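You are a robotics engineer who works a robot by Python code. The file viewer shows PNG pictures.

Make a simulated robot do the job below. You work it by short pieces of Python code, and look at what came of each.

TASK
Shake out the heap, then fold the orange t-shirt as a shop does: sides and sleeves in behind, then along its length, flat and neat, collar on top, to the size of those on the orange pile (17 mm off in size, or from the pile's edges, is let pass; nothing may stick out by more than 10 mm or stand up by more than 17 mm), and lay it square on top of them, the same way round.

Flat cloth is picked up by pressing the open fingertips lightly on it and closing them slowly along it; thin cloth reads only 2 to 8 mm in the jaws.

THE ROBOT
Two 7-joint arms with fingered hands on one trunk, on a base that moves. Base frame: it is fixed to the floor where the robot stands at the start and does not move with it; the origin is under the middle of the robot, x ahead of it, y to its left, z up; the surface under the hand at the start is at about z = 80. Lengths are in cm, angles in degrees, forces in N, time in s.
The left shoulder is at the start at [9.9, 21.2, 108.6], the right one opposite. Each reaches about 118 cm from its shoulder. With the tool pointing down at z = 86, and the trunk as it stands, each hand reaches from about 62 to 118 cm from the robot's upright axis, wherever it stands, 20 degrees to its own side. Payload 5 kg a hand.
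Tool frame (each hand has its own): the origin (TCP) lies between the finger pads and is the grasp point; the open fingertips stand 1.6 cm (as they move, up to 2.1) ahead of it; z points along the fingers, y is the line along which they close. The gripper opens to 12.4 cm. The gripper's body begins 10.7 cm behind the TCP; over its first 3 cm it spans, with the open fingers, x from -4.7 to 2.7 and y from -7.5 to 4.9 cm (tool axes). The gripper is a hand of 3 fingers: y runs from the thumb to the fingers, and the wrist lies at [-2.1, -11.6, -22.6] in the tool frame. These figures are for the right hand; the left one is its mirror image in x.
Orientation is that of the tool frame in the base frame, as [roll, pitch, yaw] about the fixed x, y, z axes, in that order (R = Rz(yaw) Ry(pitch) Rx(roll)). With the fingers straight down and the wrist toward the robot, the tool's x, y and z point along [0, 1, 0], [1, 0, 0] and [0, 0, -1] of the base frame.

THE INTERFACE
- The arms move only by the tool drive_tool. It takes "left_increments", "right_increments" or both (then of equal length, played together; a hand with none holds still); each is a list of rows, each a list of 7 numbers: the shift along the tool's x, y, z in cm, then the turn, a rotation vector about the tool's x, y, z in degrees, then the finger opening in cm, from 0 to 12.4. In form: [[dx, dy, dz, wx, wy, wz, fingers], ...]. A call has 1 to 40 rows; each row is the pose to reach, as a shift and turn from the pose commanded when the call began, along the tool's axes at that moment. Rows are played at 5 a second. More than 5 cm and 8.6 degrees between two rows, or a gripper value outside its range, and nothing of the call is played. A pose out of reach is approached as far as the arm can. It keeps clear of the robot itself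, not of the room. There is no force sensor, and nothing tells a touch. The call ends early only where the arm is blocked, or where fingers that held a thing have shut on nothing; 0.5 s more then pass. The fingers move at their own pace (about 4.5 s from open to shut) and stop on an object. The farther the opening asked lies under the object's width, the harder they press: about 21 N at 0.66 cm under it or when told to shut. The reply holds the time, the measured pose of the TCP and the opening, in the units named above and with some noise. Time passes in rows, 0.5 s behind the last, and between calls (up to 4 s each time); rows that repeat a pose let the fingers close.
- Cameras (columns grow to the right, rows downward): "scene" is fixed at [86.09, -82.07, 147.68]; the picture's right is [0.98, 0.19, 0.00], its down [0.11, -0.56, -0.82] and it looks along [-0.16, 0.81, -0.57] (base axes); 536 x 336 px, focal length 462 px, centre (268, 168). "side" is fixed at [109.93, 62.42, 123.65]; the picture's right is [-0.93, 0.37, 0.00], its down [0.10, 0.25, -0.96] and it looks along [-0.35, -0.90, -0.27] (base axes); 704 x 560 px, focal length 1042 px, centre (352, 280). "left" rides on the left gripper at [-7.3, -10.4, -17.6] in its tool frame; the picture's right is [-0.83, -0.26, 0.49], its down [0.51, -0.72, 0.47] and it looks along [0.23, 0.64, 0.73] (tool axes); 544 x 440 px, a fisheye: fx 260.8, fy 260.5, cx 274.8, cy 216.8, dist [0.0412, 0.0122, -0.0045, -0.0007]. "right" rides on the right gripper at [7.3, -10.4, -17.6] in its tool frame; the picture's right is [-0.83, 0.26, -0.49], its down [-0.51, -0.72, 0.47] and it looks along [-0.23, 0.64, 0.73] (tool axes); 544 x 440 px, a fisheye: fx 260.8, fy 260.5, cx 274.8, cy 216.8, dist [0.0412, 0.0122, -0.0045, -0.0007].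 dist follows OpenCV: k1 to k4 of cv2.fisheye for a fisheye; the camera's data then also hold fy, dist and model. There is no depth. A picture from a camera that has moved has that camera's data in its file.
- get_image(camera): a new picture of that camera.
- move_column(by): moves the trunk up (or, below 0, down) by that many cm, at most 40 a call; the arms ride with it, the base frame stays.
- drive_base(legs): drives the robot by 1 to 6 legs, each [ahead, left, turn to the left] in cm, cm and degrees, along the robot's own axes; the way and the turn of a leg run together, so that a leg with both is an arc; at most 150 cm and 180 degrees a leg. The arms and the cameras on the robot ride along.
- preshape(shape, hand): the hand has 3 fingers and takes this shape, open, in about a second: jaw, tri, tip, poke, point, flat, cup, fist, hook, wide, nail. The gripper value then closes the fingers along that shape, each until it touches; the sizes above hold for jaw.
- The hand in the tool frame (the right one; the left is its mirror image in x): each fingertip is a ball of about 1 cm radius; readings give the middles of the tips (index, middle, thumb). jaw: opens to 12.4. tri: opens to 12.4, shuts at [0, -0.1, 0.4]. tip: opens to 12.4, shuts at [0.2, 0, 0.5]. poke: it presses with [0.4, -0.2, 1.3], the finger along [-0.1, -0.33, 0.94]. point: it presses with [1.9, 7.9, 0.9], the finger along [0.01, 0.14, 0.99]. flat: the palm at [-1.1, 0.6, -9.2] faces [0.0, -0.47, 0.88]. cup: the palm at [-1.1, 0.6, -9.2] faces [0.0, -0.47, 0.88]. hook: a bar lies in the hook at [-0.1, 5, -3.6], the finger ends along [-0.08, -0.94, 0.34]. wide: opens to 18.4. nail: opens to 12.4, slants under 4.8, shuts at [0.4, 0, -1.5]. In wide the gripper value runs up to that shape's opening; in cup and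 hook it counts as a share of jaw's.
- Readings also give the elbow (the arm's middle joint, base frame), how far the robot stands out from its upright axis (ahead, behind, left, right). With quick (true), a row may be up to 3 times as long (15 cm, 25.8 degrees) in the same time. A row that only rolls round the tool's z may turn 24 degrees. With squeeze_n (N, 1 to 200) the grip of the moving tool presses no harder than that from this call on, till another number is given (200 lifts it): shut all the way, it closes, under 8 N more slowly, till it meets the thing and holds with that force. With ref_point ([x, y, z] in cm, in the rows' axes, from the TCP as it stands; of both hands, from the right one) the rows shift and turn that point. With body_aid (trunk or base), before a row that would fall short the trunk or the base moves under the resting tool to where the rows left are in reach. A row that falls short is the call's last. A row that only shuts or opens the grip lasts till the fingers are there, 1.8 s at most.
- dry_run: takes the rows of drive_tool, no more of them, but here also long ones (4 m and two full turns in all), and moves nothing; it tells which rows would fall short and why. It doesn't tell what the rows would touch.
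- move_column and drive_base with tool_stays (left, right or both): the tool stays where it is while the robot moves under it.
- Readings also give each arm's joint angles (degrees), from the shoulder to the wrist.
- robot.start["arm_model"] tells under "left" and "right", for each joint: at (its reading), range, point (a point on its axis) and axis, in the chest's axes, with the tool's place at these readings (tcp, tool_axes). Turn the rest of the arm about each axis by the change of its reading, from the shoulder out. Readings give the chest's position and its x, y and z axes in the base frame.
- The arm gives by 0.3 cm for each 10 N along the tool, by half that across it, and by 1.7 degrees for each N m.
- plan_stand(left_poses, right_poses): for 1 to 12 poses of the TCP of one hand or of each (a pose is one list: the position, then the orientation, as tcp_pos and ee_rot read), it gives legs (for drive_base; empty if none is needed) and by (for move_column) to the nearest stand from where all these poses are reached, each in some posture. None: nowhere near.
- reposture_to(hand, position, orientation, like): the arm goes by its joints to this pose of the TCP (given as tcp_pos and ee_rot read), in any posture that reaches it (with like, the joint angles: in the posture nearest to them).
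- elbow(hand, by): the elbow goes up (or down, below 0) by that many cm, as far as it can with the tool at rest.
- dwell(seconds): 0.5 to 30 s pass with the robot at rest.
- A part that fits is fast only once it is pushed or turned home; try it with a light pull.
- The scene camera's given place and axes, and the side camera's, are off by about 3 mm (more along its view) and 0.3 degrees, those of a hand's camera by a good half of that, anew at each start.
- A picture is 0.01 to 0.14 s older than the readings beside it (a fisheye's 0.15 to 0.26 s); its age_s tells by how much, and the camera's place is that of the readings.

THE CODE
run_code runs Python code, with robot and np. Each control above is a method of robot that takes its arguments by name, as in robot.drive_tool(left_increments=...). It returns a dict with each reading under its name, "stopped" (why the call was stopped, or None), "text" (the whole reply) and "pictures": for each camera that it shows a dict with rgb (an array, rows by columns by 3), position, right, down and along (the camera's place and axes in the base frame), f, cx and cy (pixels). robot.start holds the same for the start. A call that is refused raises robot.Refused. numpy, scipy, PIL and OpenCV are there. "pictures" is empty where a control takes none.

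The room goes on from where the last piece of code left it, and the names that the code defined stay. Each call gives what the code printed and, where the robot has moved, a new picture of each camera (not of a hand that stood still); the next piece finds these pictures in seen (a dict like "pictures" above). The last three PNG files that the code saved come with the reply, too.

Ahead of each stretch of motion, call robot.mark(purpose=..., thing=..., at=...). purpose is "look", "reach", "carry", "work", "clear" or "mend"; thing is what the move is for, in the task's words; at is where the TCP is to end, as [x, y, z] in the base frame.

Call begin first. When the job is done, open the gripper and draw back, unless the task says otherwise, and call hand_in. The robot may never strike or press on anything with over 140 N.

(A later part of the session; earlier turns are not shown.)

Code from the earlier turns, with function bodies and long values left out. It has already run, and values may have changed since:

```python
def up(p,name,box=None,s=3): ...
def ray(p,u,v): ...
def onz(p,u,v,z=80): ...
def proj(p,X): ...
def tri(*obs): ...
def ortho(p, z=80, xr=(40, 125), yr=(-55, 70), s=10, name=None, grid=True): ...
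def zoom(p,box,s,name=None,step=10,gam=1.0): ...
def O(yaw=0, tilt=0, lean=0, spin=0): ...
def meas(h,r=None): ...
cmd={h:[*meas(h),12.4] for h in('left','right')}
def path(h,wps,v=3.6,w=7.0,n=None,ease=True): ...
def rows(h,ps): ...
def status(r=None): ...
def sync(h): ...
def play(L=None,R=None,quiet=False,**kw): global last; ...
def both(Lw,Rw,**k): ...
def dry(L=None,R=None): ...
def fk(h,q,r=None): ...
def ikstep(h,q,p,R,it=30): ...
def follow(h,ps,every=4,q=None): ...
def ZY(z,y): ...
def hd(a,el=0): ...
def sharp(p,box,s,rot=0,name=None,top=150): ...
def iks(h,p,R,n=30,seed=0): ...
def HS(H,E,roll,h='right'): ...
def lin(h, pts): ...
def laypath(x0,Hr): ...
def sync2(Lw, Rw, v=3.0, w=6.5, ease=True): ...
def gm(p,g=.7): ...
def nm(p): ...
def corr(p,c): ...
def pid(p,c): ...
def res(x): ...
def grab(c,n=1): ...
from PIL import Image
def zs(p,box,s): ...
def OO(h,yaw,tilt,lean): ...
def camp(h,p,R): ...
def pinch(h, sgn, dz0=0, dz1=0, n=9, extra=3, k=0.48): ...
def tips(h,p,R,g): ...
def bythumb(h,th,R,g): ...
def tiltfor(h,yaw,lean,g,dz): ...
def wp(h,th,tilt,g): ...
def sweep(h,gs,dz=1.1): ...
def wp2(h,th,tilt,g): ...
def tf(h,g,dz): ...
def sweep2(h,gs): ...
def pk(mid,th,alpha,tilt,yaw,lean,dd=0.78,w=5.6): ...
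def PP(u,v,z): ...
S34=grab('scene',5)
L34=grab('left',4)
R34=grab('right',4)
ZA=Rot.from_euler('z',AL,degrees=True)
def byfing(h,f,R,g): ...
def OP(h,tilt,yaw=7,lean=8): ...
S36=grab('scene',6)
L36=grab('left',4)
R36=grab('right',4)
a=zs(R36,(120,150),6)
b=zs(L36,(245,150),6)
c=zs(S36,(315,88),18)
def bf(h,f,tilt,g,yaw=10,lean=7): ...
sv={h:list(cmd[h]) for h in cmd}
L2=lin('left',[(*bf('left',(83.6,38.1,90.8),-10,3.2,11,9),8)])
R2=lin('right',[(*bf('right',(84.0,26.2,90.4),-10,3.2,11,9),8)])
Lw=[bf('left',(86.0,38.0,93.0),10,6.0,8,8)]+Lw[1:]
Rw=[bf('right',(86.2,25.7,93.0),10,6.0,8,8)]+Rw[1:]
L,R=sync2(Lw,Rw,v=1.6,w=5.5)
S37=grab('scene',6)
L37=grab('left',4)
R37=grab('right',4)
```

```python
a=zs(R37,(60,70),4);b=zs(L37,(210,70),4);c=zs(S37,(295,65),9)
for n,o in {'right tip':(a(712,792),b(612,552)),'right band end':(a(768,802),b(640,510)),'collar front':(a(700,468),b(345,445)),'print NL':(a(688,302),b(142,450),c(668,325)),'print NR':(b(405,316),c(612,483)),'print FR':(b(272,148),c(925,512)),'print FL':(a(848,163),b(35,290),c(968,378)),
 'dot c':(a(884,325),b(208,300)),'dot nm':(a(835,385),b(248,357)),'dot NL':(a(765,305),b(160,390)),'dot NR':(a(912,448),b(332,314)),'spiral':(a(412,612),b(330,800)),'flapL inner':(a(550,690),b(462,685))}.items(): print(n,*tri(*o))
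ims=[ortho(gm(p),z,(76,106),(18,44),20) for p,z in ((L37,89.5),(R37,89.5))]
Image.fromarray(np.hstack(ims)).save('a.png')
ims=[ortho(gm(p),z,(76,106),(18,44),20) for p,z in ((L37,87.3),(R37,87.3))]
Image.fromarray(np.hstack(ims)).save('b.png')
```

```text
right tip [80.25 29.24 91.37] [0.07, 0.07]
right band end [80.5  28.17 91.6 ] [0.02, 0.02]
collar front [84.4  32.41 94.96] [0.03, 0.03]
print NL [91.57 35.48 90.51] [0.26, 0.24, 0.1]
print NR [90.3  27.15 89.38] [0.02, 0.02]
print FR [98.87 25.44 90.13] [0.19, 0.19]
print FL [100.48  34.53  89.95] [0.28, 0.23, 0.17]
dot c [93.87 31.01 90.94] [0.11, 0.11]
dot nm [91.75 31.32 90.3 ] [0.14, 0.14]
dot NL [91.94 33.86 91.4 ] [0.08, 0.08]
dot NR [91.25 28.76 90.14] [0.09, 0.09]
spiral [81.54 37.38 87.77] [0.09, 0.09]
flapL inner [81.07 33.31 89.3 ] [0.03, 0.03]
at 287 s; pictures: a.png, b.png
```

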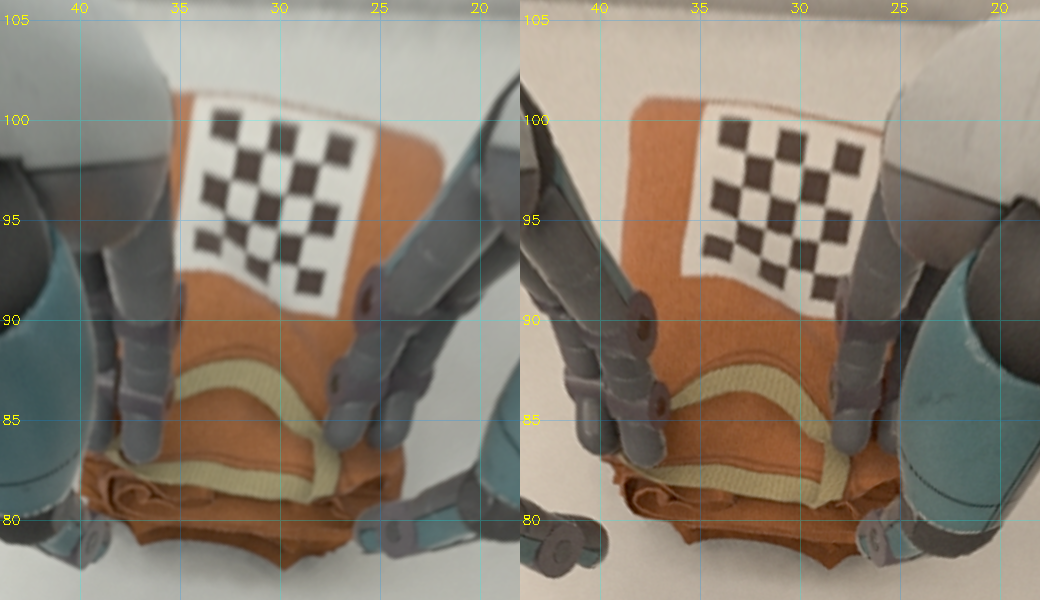

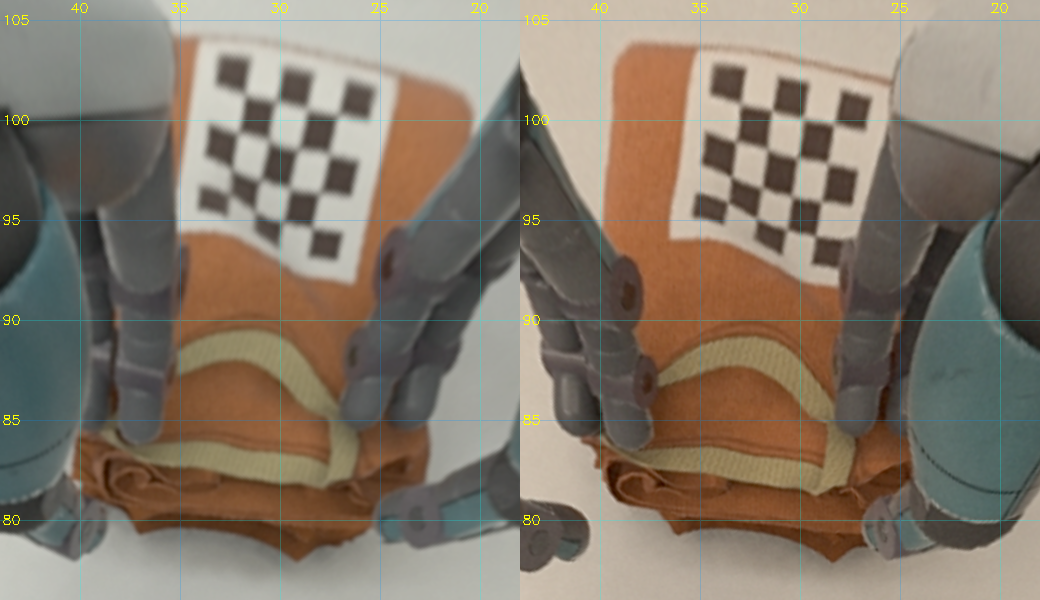

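```python
robot.mark(purpose='work',thing='orange t-shirt: draw the shoulders over the hem',at=[79.5,25.5,91])
L=lin('left',[(*bf('left',(83.7,38.0,90.0),-10,3.2,11,9),2),(*bf('left',(81.3,37.2,89.8),-10,3.2,11,9),6),(*bf('left',(81.0,37.2,91.5),-10,3.2,11,9),2),(*bf('left',(81.2,37.6,94.5),-8,3.2,11,9),3)])
R=lin('right',[(*bf('right',(84.0,26.2,89.7),-10,3.2,11,9),2),(*bf('right',(82.3,25.4,89.6),-10,3.2,11,9),6),(*bf('right',(82.2,25.4,91.3),-10,3.2,11,9),2),(*bf('right',(82.2,25.2,94.5),-8,3.2,11,9),3)])
r=dry(L,R)
if 'every row is in reach' in r['text']: play(L,R)
S38=grab('scene',6);L38=grab('left',4); R38=grab('right',4)
sharp(S38,(295,65,425,170),9,name='a.png',top=150)
A=sharp(R38,(120,90,340,330),3,top=170);B=sharp(L38,(200,90,420,330),3,top=170);Image.fromarray(np.hstack([A,B])).save('b.png')
ims=[ortho(gm(p),z,(76,106),(18,44),20) for p,z in ((L38,89),(R38,89))]
Image.fromarray(np.hstack(ims)).save('c.png')
```

```text
every row is in reach
left fingertips at the last pose, as now bent (base frame): [[80.9, 36.5, 94.7], [81.5, 38.7, 94.3], [76.1, 38.8, 95.5]]
right fingertips at the last pose, as now bent (base frame): [[82.0, 26.5, 94.6], [82.3, 24.1, 94.3], [77.1, 25.2, 95.4]]
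TEXT ["left joints allow a turn about the tool's z of: [100.0, -70.0]", "right joints allow a turn about the tool's z of: [90.0, -140.0]"]
left [78.74 38.09 95.41] [-171.6, 8.9, 73.7] gap 3.31 err [-0.    0.04  0.03] 0.3 J [108.9, 62.2, -53.7, 93.9, 85.1, -81.4, 14.1] elb [34.3, 62.09, 103.21]
right [79.7  25.28 95.35] [-172.0, -9.0, 93.1] gap 3.29 err [-0.01 -0.04 -0.03] 0.2 J [123.5, 4.6, -73.9, 81.7, 59.8, -87.9, 72.2] elb [57.9, -21.61, 107.3]
t 290.1 stopped None
at 290 s; pictures: scene, right, left, side, a.png, b.png, c.png
```

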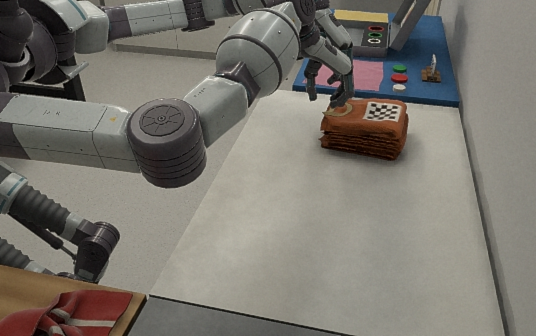

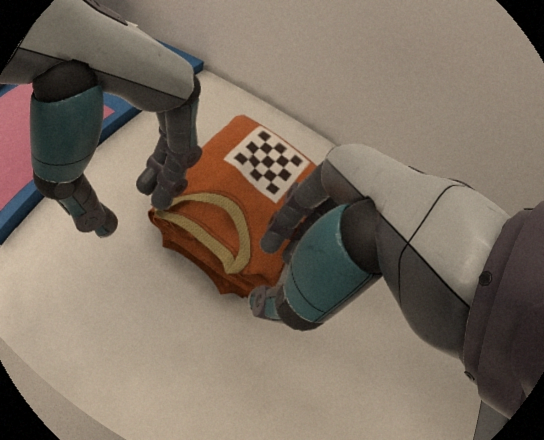

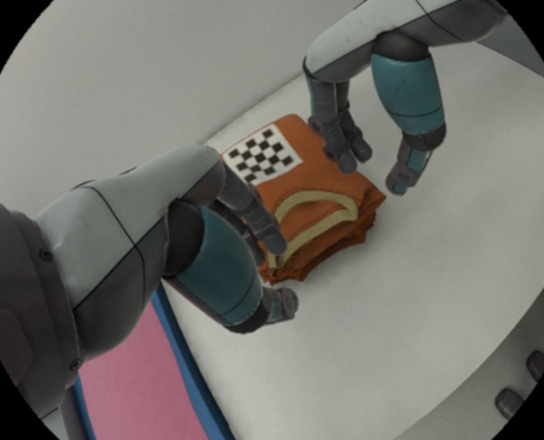

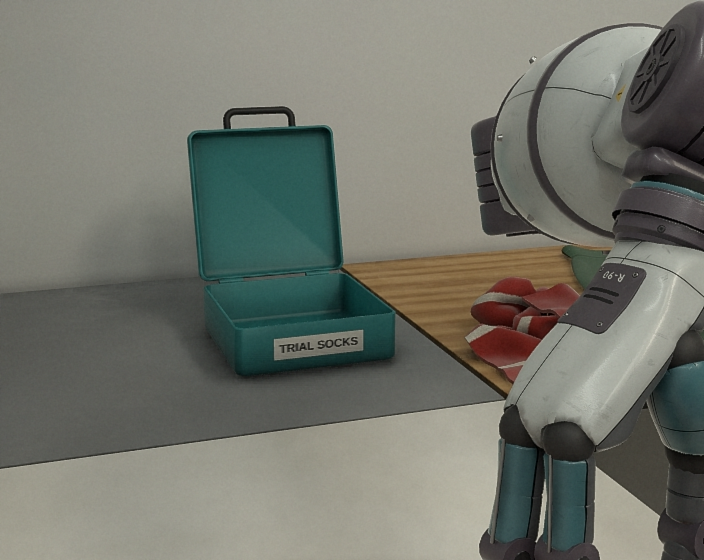

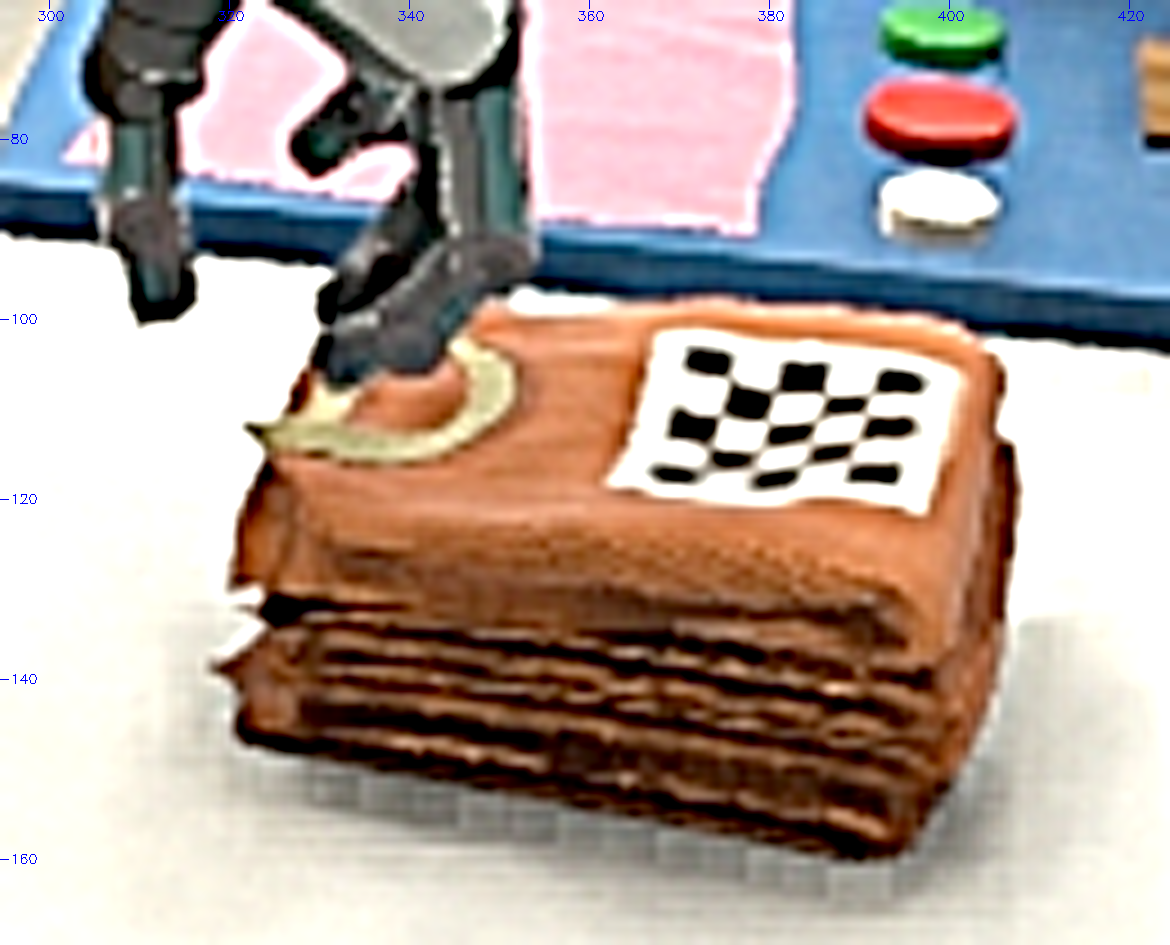

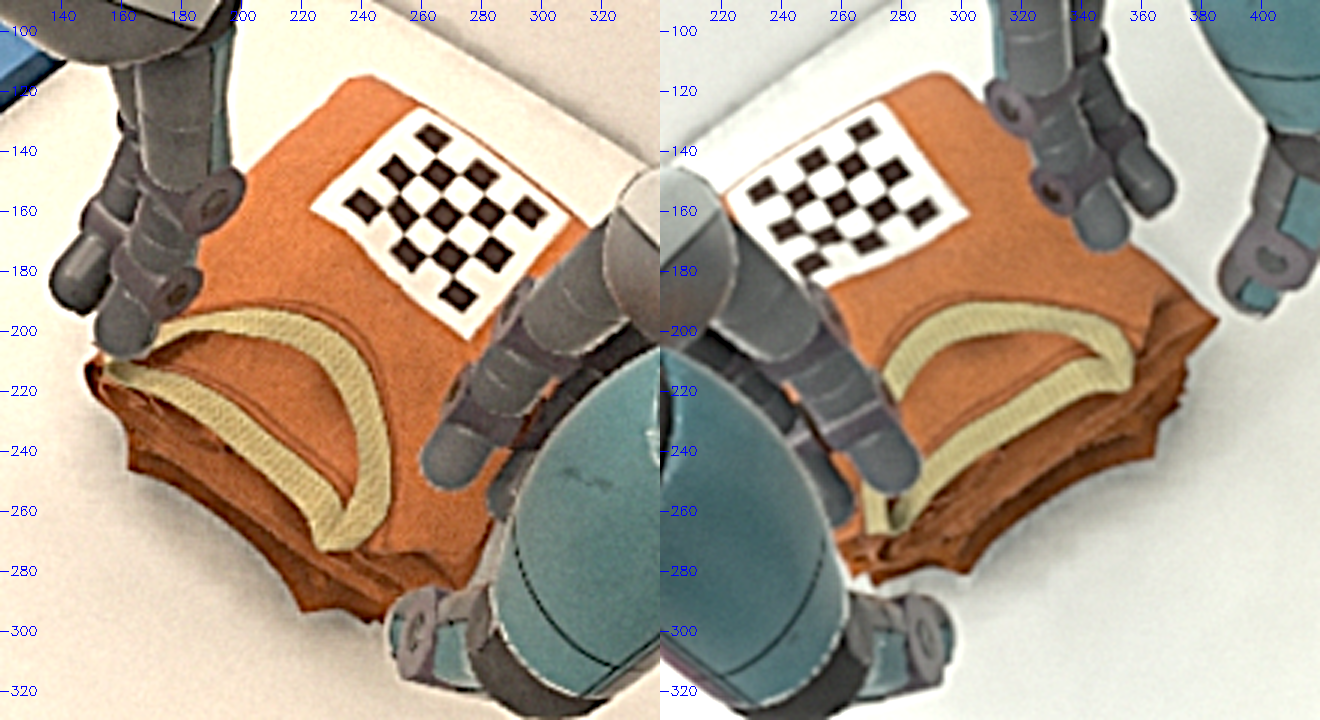

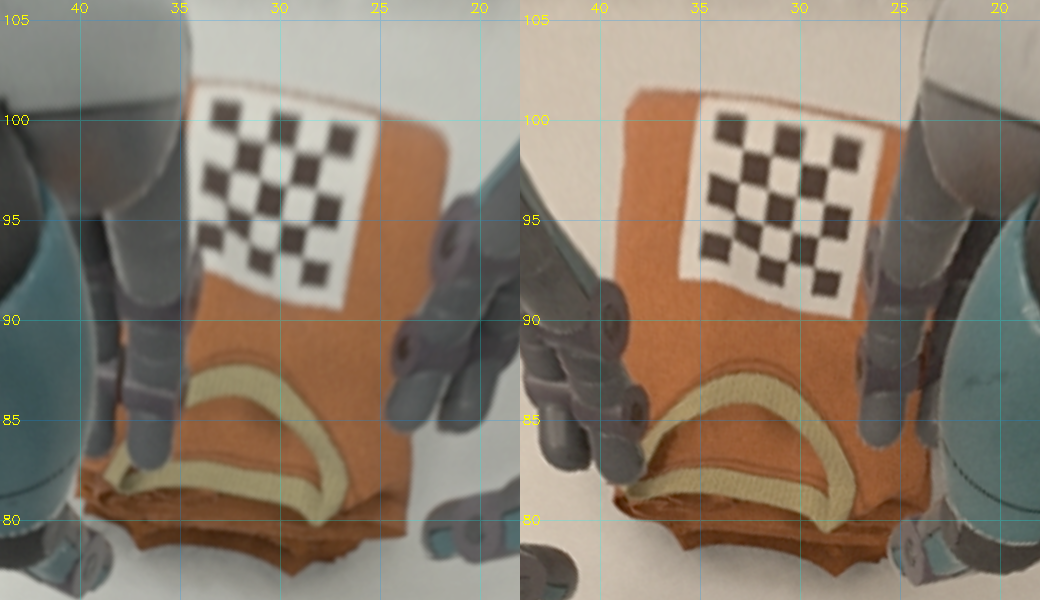

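```python
sharp(R34,(20,315,230,440),5,name='a.png',top=170)
sharp(L34,(325,325,530,440),5,name='b.png',top=170)
sharp(S34,(350,100,415,150),16,name='c.png',top=200)
```

```text
at 290 s; pictures: a.png, b.png, c.png
```

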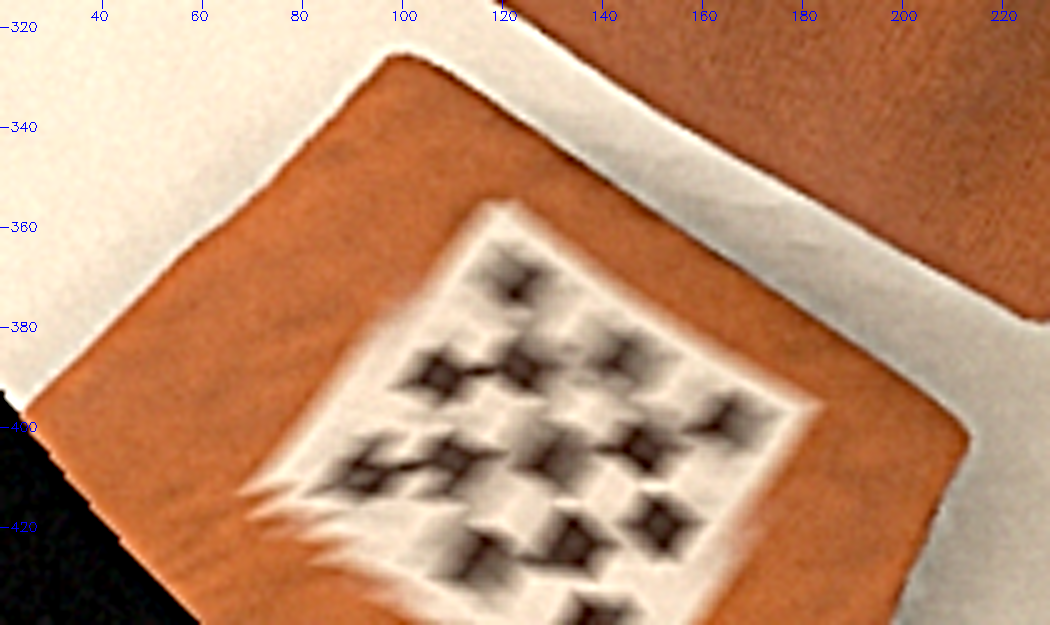

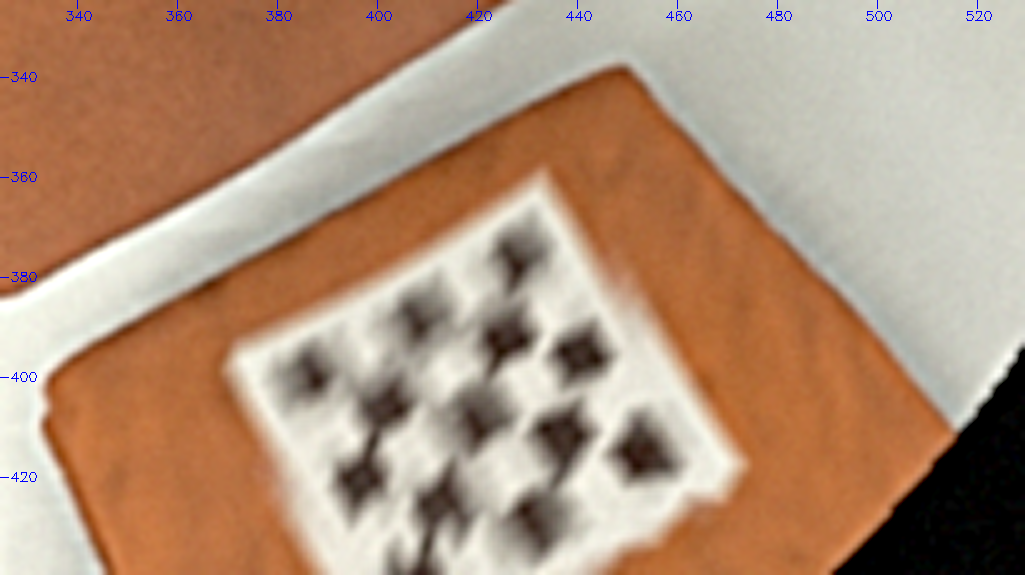

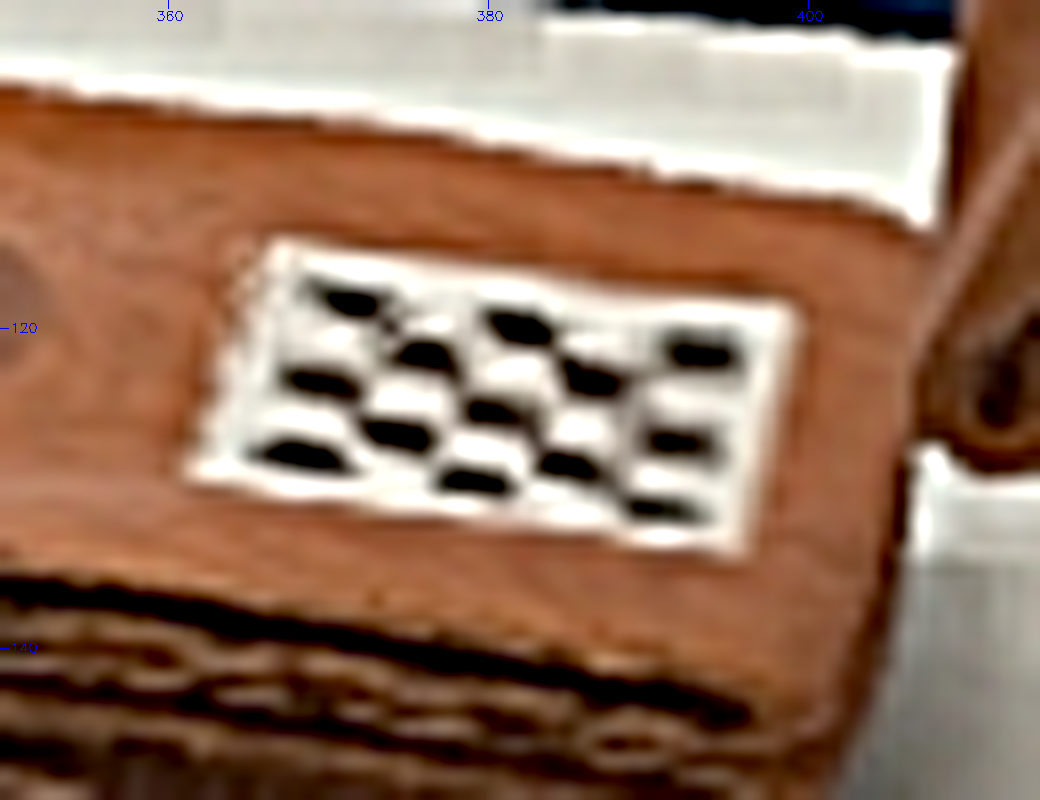

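```python
a=zs(R34,(20,315),5);b=zs(L34,(325,325),5);c=zs(S34,(350,100),16)
P={'FL':(a(515,283),b(308,375),c(700,353)),'FM':(a(620,360),b(422,315),c(680,442)),'FR':(a(725,420),b(520,260),c(660,508)),'C':(a(548,457),b(478,415),c(495,412)),
   'ML':(a(438,377),b(358,483),c(520,328)),'MR':(a(660,523),b(580,355),c(475,481)),'NM':(a(478,560),b(535,525),c(322,382)),'NR':(a(598,615),b(645,452),c(300,455))}
for n,o in P.items(): print('pile',n,*tri(*o))
sharp(S38,(350,92,415,142),16,name='c.png',top=200)
sharp(R38,(210,110,330,215),8,name='a.png',top=190)
sharp(L38,(210,105,320,200),8,name='b.png',top=190)
```

```text
pile FL [98.67 32.59 86.35] [0.43, 0.37, 0.14]
pile FM [98.23 29.61 86.24] [0.49, 0.42, 0.17]
pile FR [97.81 26.94 86.43] [0.4, 0.37, 0.17]
pile C [95.29 30.08 86.27] [0.48, 0.42, 0.11]
pile ML [95.71 33.07 86.27] [0.39, 0.34, 0.11]
pile MR [94.91 27.39 86.39] [0.39, 0.35, 0.11]
pile NM [92.42 30.53 86.27] [0.37, 0.32, 0.1]
pile NR [92.21 27.78 86.41] [0.43, 0.38, 0.11]
at 290 s; pictures: c.png, a.png, b.png
```

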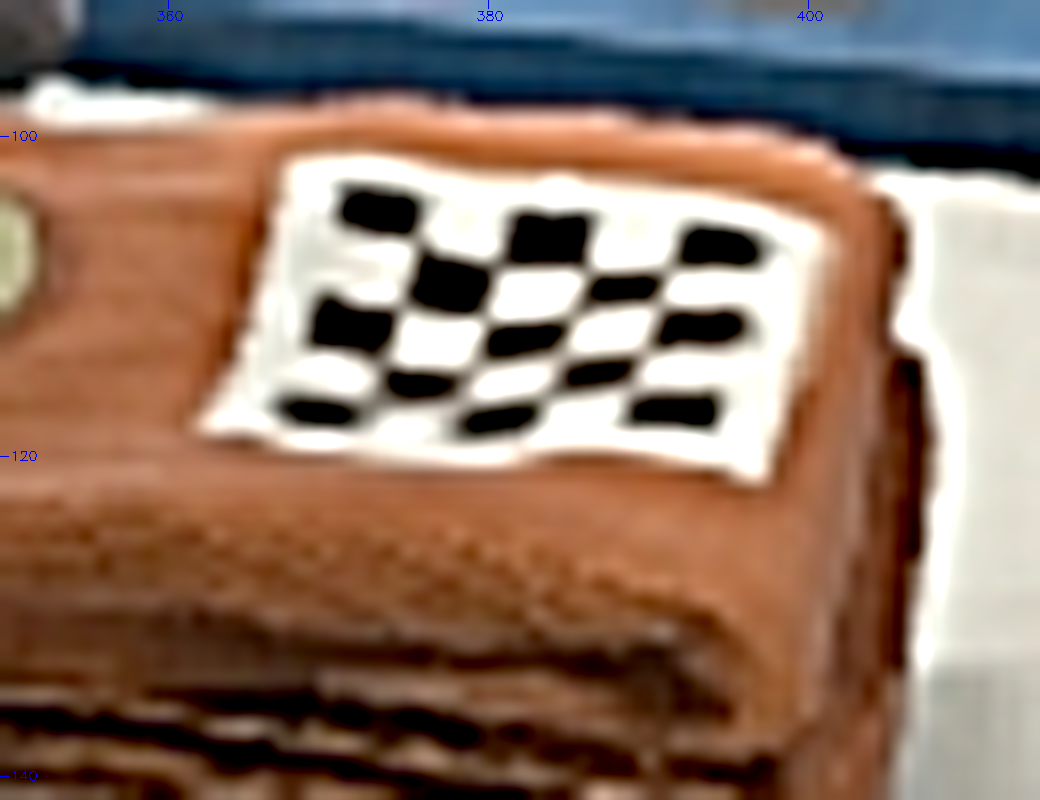

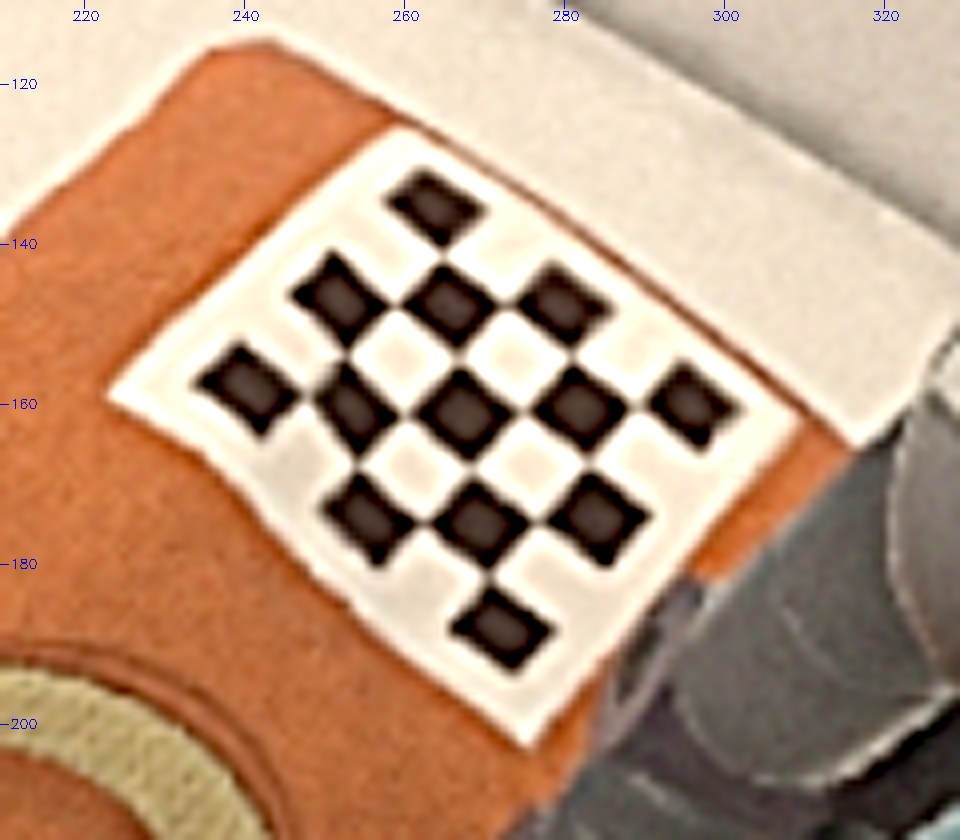

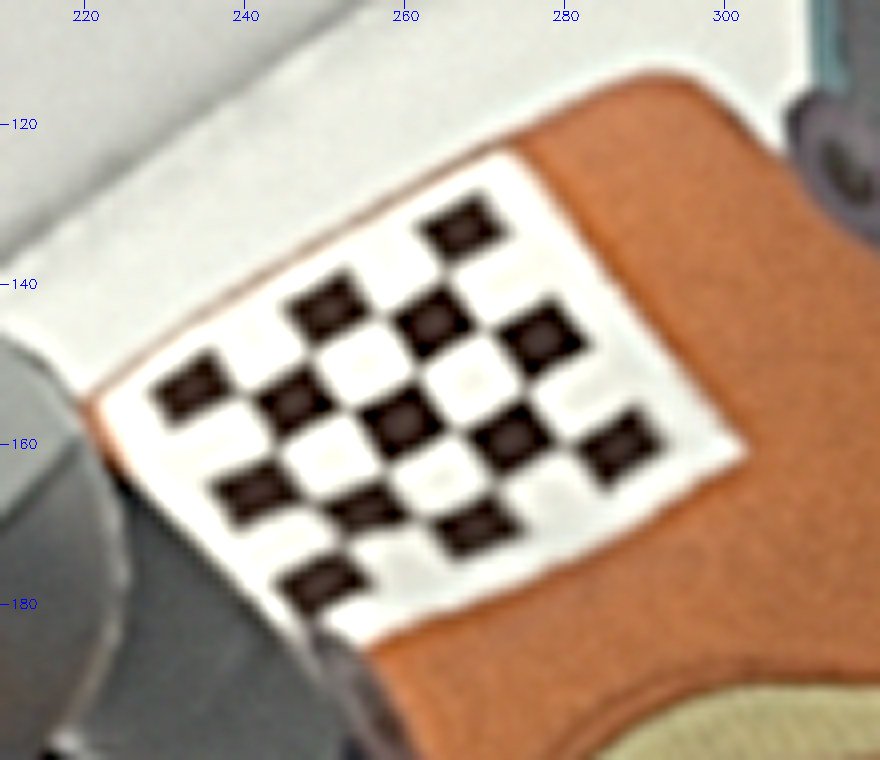

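```python
a=zs(R38,(210,110),8);b=zs(L38,(210,105),8);c=zs(S38,(350,92),16)
P={'FL':(a(435,207),b(192,387),c(720,246)),'FM':(a(565,305),b(328,307),c(700,328)),'FR':(a(693,405),b(462,230),c(675,410)),'C':(a(464,412),b(402,420),c(525,338)),
   'ML':(a(340,300),b(255,492),c(548,238)),'MR':(a(598,517),b(542,338),c(497,418)),'NL':(a(250,388),b(322,583),c(380,210)),'NM':(a(370,518),b(475,527),c(350,326)),'NR':(a(502,630),b(622,445),c(318,411))}
for n,o in P.items(): print('mine',n,*tri(*o))
a=zs(R38,(120,90),3);b=lambda x,y:(L38,200+(x-660)/3-.5,90+y/3-.5);c=zs(S38,(295,65),9)
print('tipR',tri(a(325,548),b(1130,388),c(250,428)))
print('collar front',tri(a(300,332),b(975,318),c(492,382)))
print('hem R',tri(b(1218,320),c(230,585)))
```

```text
mine FL [98.42 33.11 90.42] [0.31, 0.24, 0.11]
mine FM [98.01 30.32 90.26] [0.3, 0.23, 0.13]
mine FR [97.54 27.58 90.15] [0.3, 0.22, 0.14]
mine C [95.29 30.82 89.57] [0.31, 0.25, 0.12]
mine ML [95.65 33.55 90.09] [0.28, 0.22, 0.1]
mine MR [94.81 28.04 89.49] [0.31, 0.24, 0.14]
mine NL [92.86 33.83 90.25] [0.28, 0.24, 0.07]
mine NM [92.49 31.23 89.34] [0.27, 0.22, 0.08]
mine NR [92.01 28.5  89.14] [0.31, 0.26, 0.09]
tipR (array([79.53, 28.43, 89.46]), [0.2, 0.17, 0.13])
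collar front (array([85.99, 31.79, 90.17]), [1.41, 1.37, 0.62])
hem R (array([79.82, 22.93, 87.24]), [0.08, 0.08])
at 290 s; pictures: none, as the robot has not moved
```

```python
RF=ZA*O(0,28,0)
Lw=[((86,36.5,95.5),RF,5)];Rw=[((76,16,99),OP('right',0,15,5),5),((72,2,100),O(25,8,0),6)]
L,R=both(Lw,Rw,v=2.8,w=5.5)
print([round(float(np.linalg.norm(camp('left',*l[:2])-camp('right',*r[:2]))),1) for l,r in zip(L,R)])
sv=list(cmd['left']);cmd['left']=list(L[-1]);L2=lin('left',[((89.5,35.5,79.5),None,None,6),((88.8,27,79.5),None,None,4)]);cmd['left']=sv
r=dry(L+L2,R);follow('left',L+L2,3)
```

```text
[7.4, 8.4, 10.3, 12.5, 14.8, 17.4, 20.3, 23.2, 26.1, 29.0, 30.8, 31.5]
every row is in reach
left fingertips at the last pose, as now bent (base frame): [[91.2, 25.9, 80.3], [91.5, 28.3, 80.3], [86.5, 27.3, 78.0]]
right fingertips at the last pose, as now bent (base frame): [[73.9, 3.9, 99.8], [75.0, 1.8, 99.8], [69.7, 0.9, 99.3]]
0 [78.9  38.01 95.38] [109.  62. -54.  95.  85. -80.  15.] 0.0 elb [ 34.08  62.29 103.17] wr [ 72.22  45.87 118.64]
3 [80.84 37.6  95.41] [106.  65. -53. 100.  78. -71.  19.] 0.0 elb [ 32.22  63.26 102.68] wr [ 69.82  44.81 117.17]
6 [83.14 37.11 95.45] [102.  67. -53. 105.  66. -60.  27.] 0.0 elb [ 30.42  64.06 101.93] wr [ 67.47  43.26 114.52]
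9 [85.39 36.63 95.49] [ 98.  68. -52. 109.  50. -51.  38.] 0.0 elb [ 29.34  64.35 100.7 ] wr [ 65.86  41.49 111.04]
12 [86.58 36.33 92.83] [ 94.  67. -52. 109.  42. -47.  43.] 0.0 elb [29.31 64.06 99.21] wr [ 66.16  40.8  107.31]
15 [88.33 35.83 84.83] [ 89.  64. -54. 105.  34. -41.  46.] 0.0 elb [29.95 62.92 95.98] wr [67.9  40.3  99.31]
18 [89.33 33.38 79.5 ] [ 85.  60. -54. 103.  27. -40.  50.] 0.0 elb [31.23 61.16 92.8 ] wr [68.9  37.84 93.97]
21 [88.8 27.  79.5] [ 85.  55. -54. 106.  22. -47.  53.] 0.0 elb [33.65 58.79 90.58] wr [68.37 31.47 93.97]
at 290 s; pictures: scene, side
```

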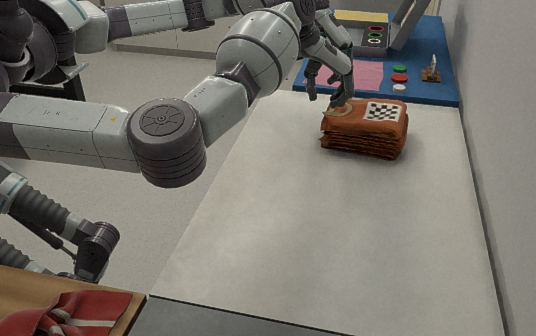

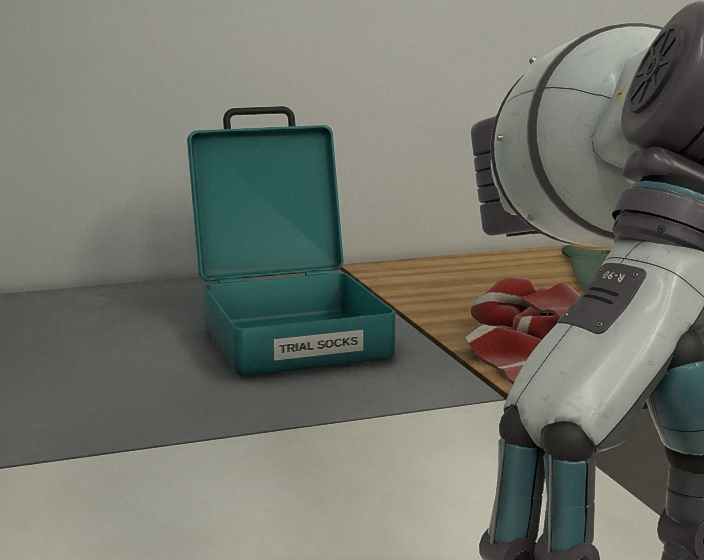

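```python
robot.mark(purpose='reach',thing='folded orange t-shirt: press it flat',at=[86,36.5,95.5])
play(L,R)
last=robot.preshape(shape='flat',hand='left');print(last['text'])
S39=grab('scene',6);L39=grab('left',4); R39=grab('right',4)
sharp(S39,(270,10,440,170),6,name='a.png',top=170)
```

```text
TEXT ["left joints allow a turn about the tool's z of: [200.0, -130.0]", "right joints allow a turn about the tool's z of: [120.0, -210.0]"]
left [86.02 36.51 95.55] [152.0, -0.1, 83.6] gap 4.92 err [0.02 0.01 0.05] 0.1 J [97.3, 67.6, -52.5, 109.4, 44.8, -48.8, 41.8] elb [29.18, 64.31, 100.39]
right [72.02  2.04 99.97] [172.1, 0.2, 115.0] gap 5.87 err [ 0.02  0.04 -0.03] 0.2 J [123.2, 37.0, -70.4, 118.3, 59.5, -80.7, 54.3] elb [50.22, -47.21, 107.61]
t 293.0 stopped None
time: 293.9
left_tcp_pos: [86.0, 36.5, 95.59]
left_ee_rot: [152.0, -0.1, 83.6]
left_finger_gap: 11.89
left_shape: flat
left_fingertips: [[-1.5, 11.32, -2.31], [1.49, 12.78, -2.13], [-5.68, 6.71, -5.71]]
left_joint angles: [97.3, 67.6, -52.5, 109.4, 44.8, -48.8, 41.8]
left_elbow: [29.18, 64.31, 100.39]
right_tcp_pos: [72.01, 2.04, 99.97]
right_ee_rot: [172.2, 0.2, 114.9]
right_finger_gap: 5.87
right_shape: jaw
right_fingertips: [[0.86, 3.91, 0.52], [-1.6, 4.02, 0.51], [0.0, -4.01, 0.21]]
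right_joint angles: [123.2, 36.9, -70.4, 118.3, 59.6, -80.7, 54.4]
right_elbow: [50.22, -47.21, 107.61]
trunk travel left (down, up): [-27.4, 28.9]
robot x, y, heading: [-0.09, -0.09, -0.1]
stands out: [98.0, 30.0, 73.0, 56.0]
chest position: [8.31, 0.01, 109.71]
chest axes: [[0.8068, 0.0001, -0.5908], [-0.0001, 1.0, 0.0], [0.5908, 0.0, 0.8068]]
at 294 s; pictures: scene, right, left, side, a.png
```

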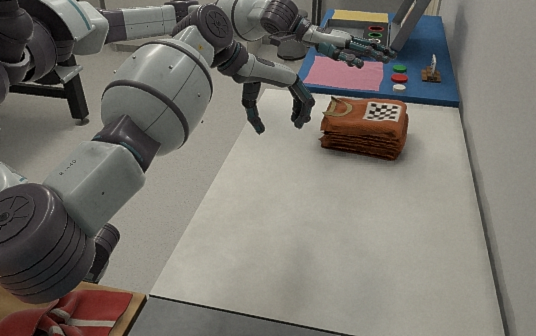

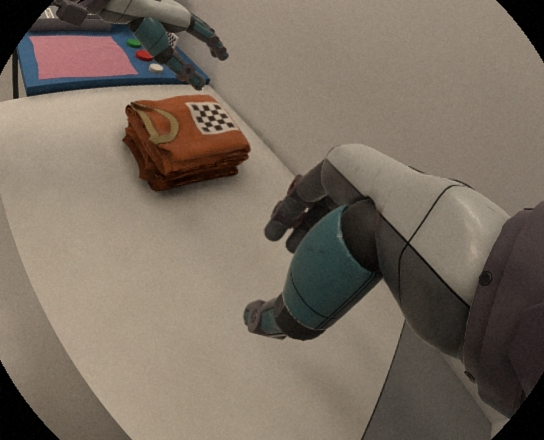

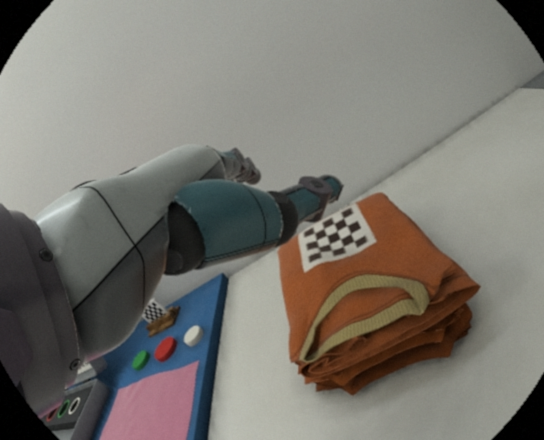

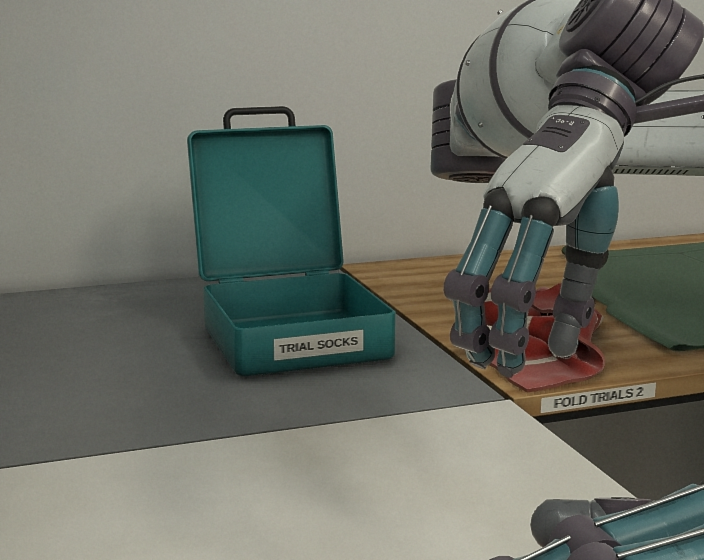

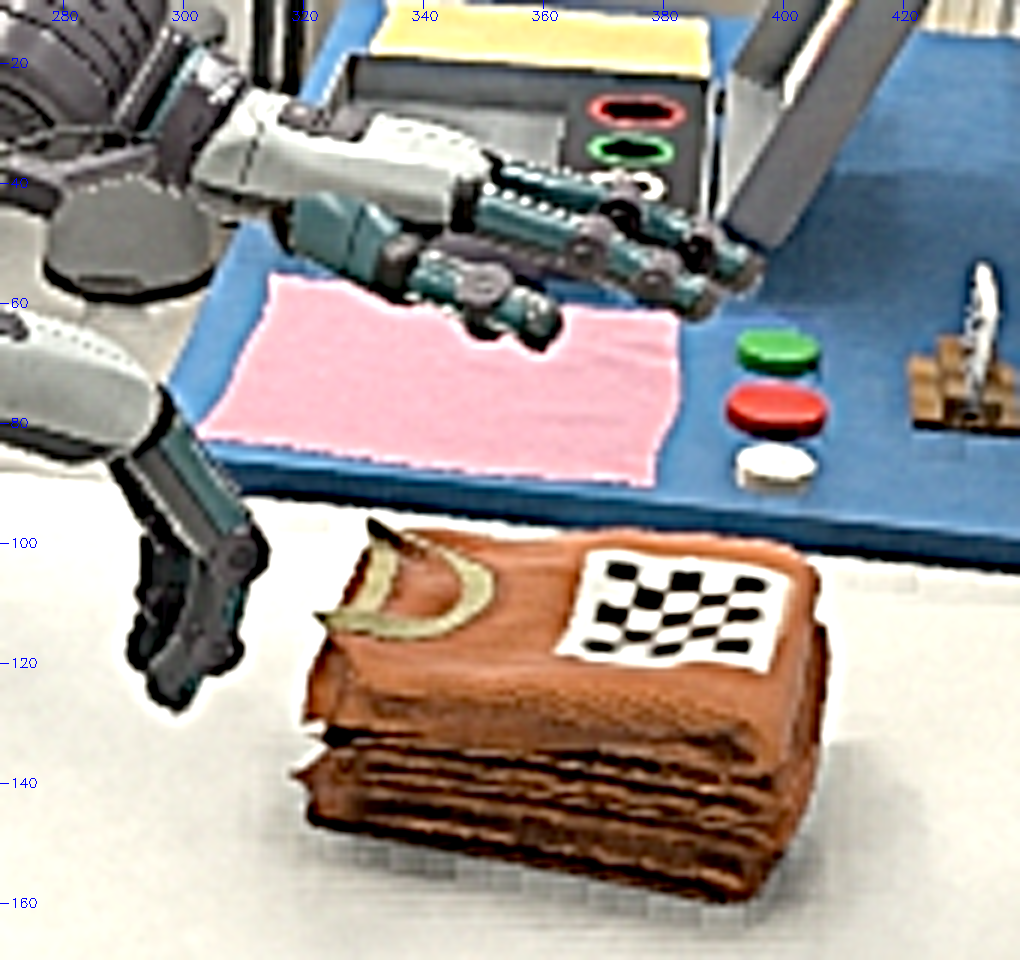

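```python
sharp(R39,(110,80,265,200),7,name='a.png',top=170)
sharp(L39,(265,180,495,405),5,name='b.png',top=170)
sharp(S39,(312,88,415,165),11,name='c.png',top=170)
T=np.array(last['left_fingertips']);print((cmd['left'][0]+cmd['left'][1].apply(T)).round(2))
```

```text
[[ 94.68  34.   102.85]
 [ 96.39  36.82 103.38]
 [ 88.58  30.49 103.69]]
at 294 s; pictures: a.png, b.png, c.png
```

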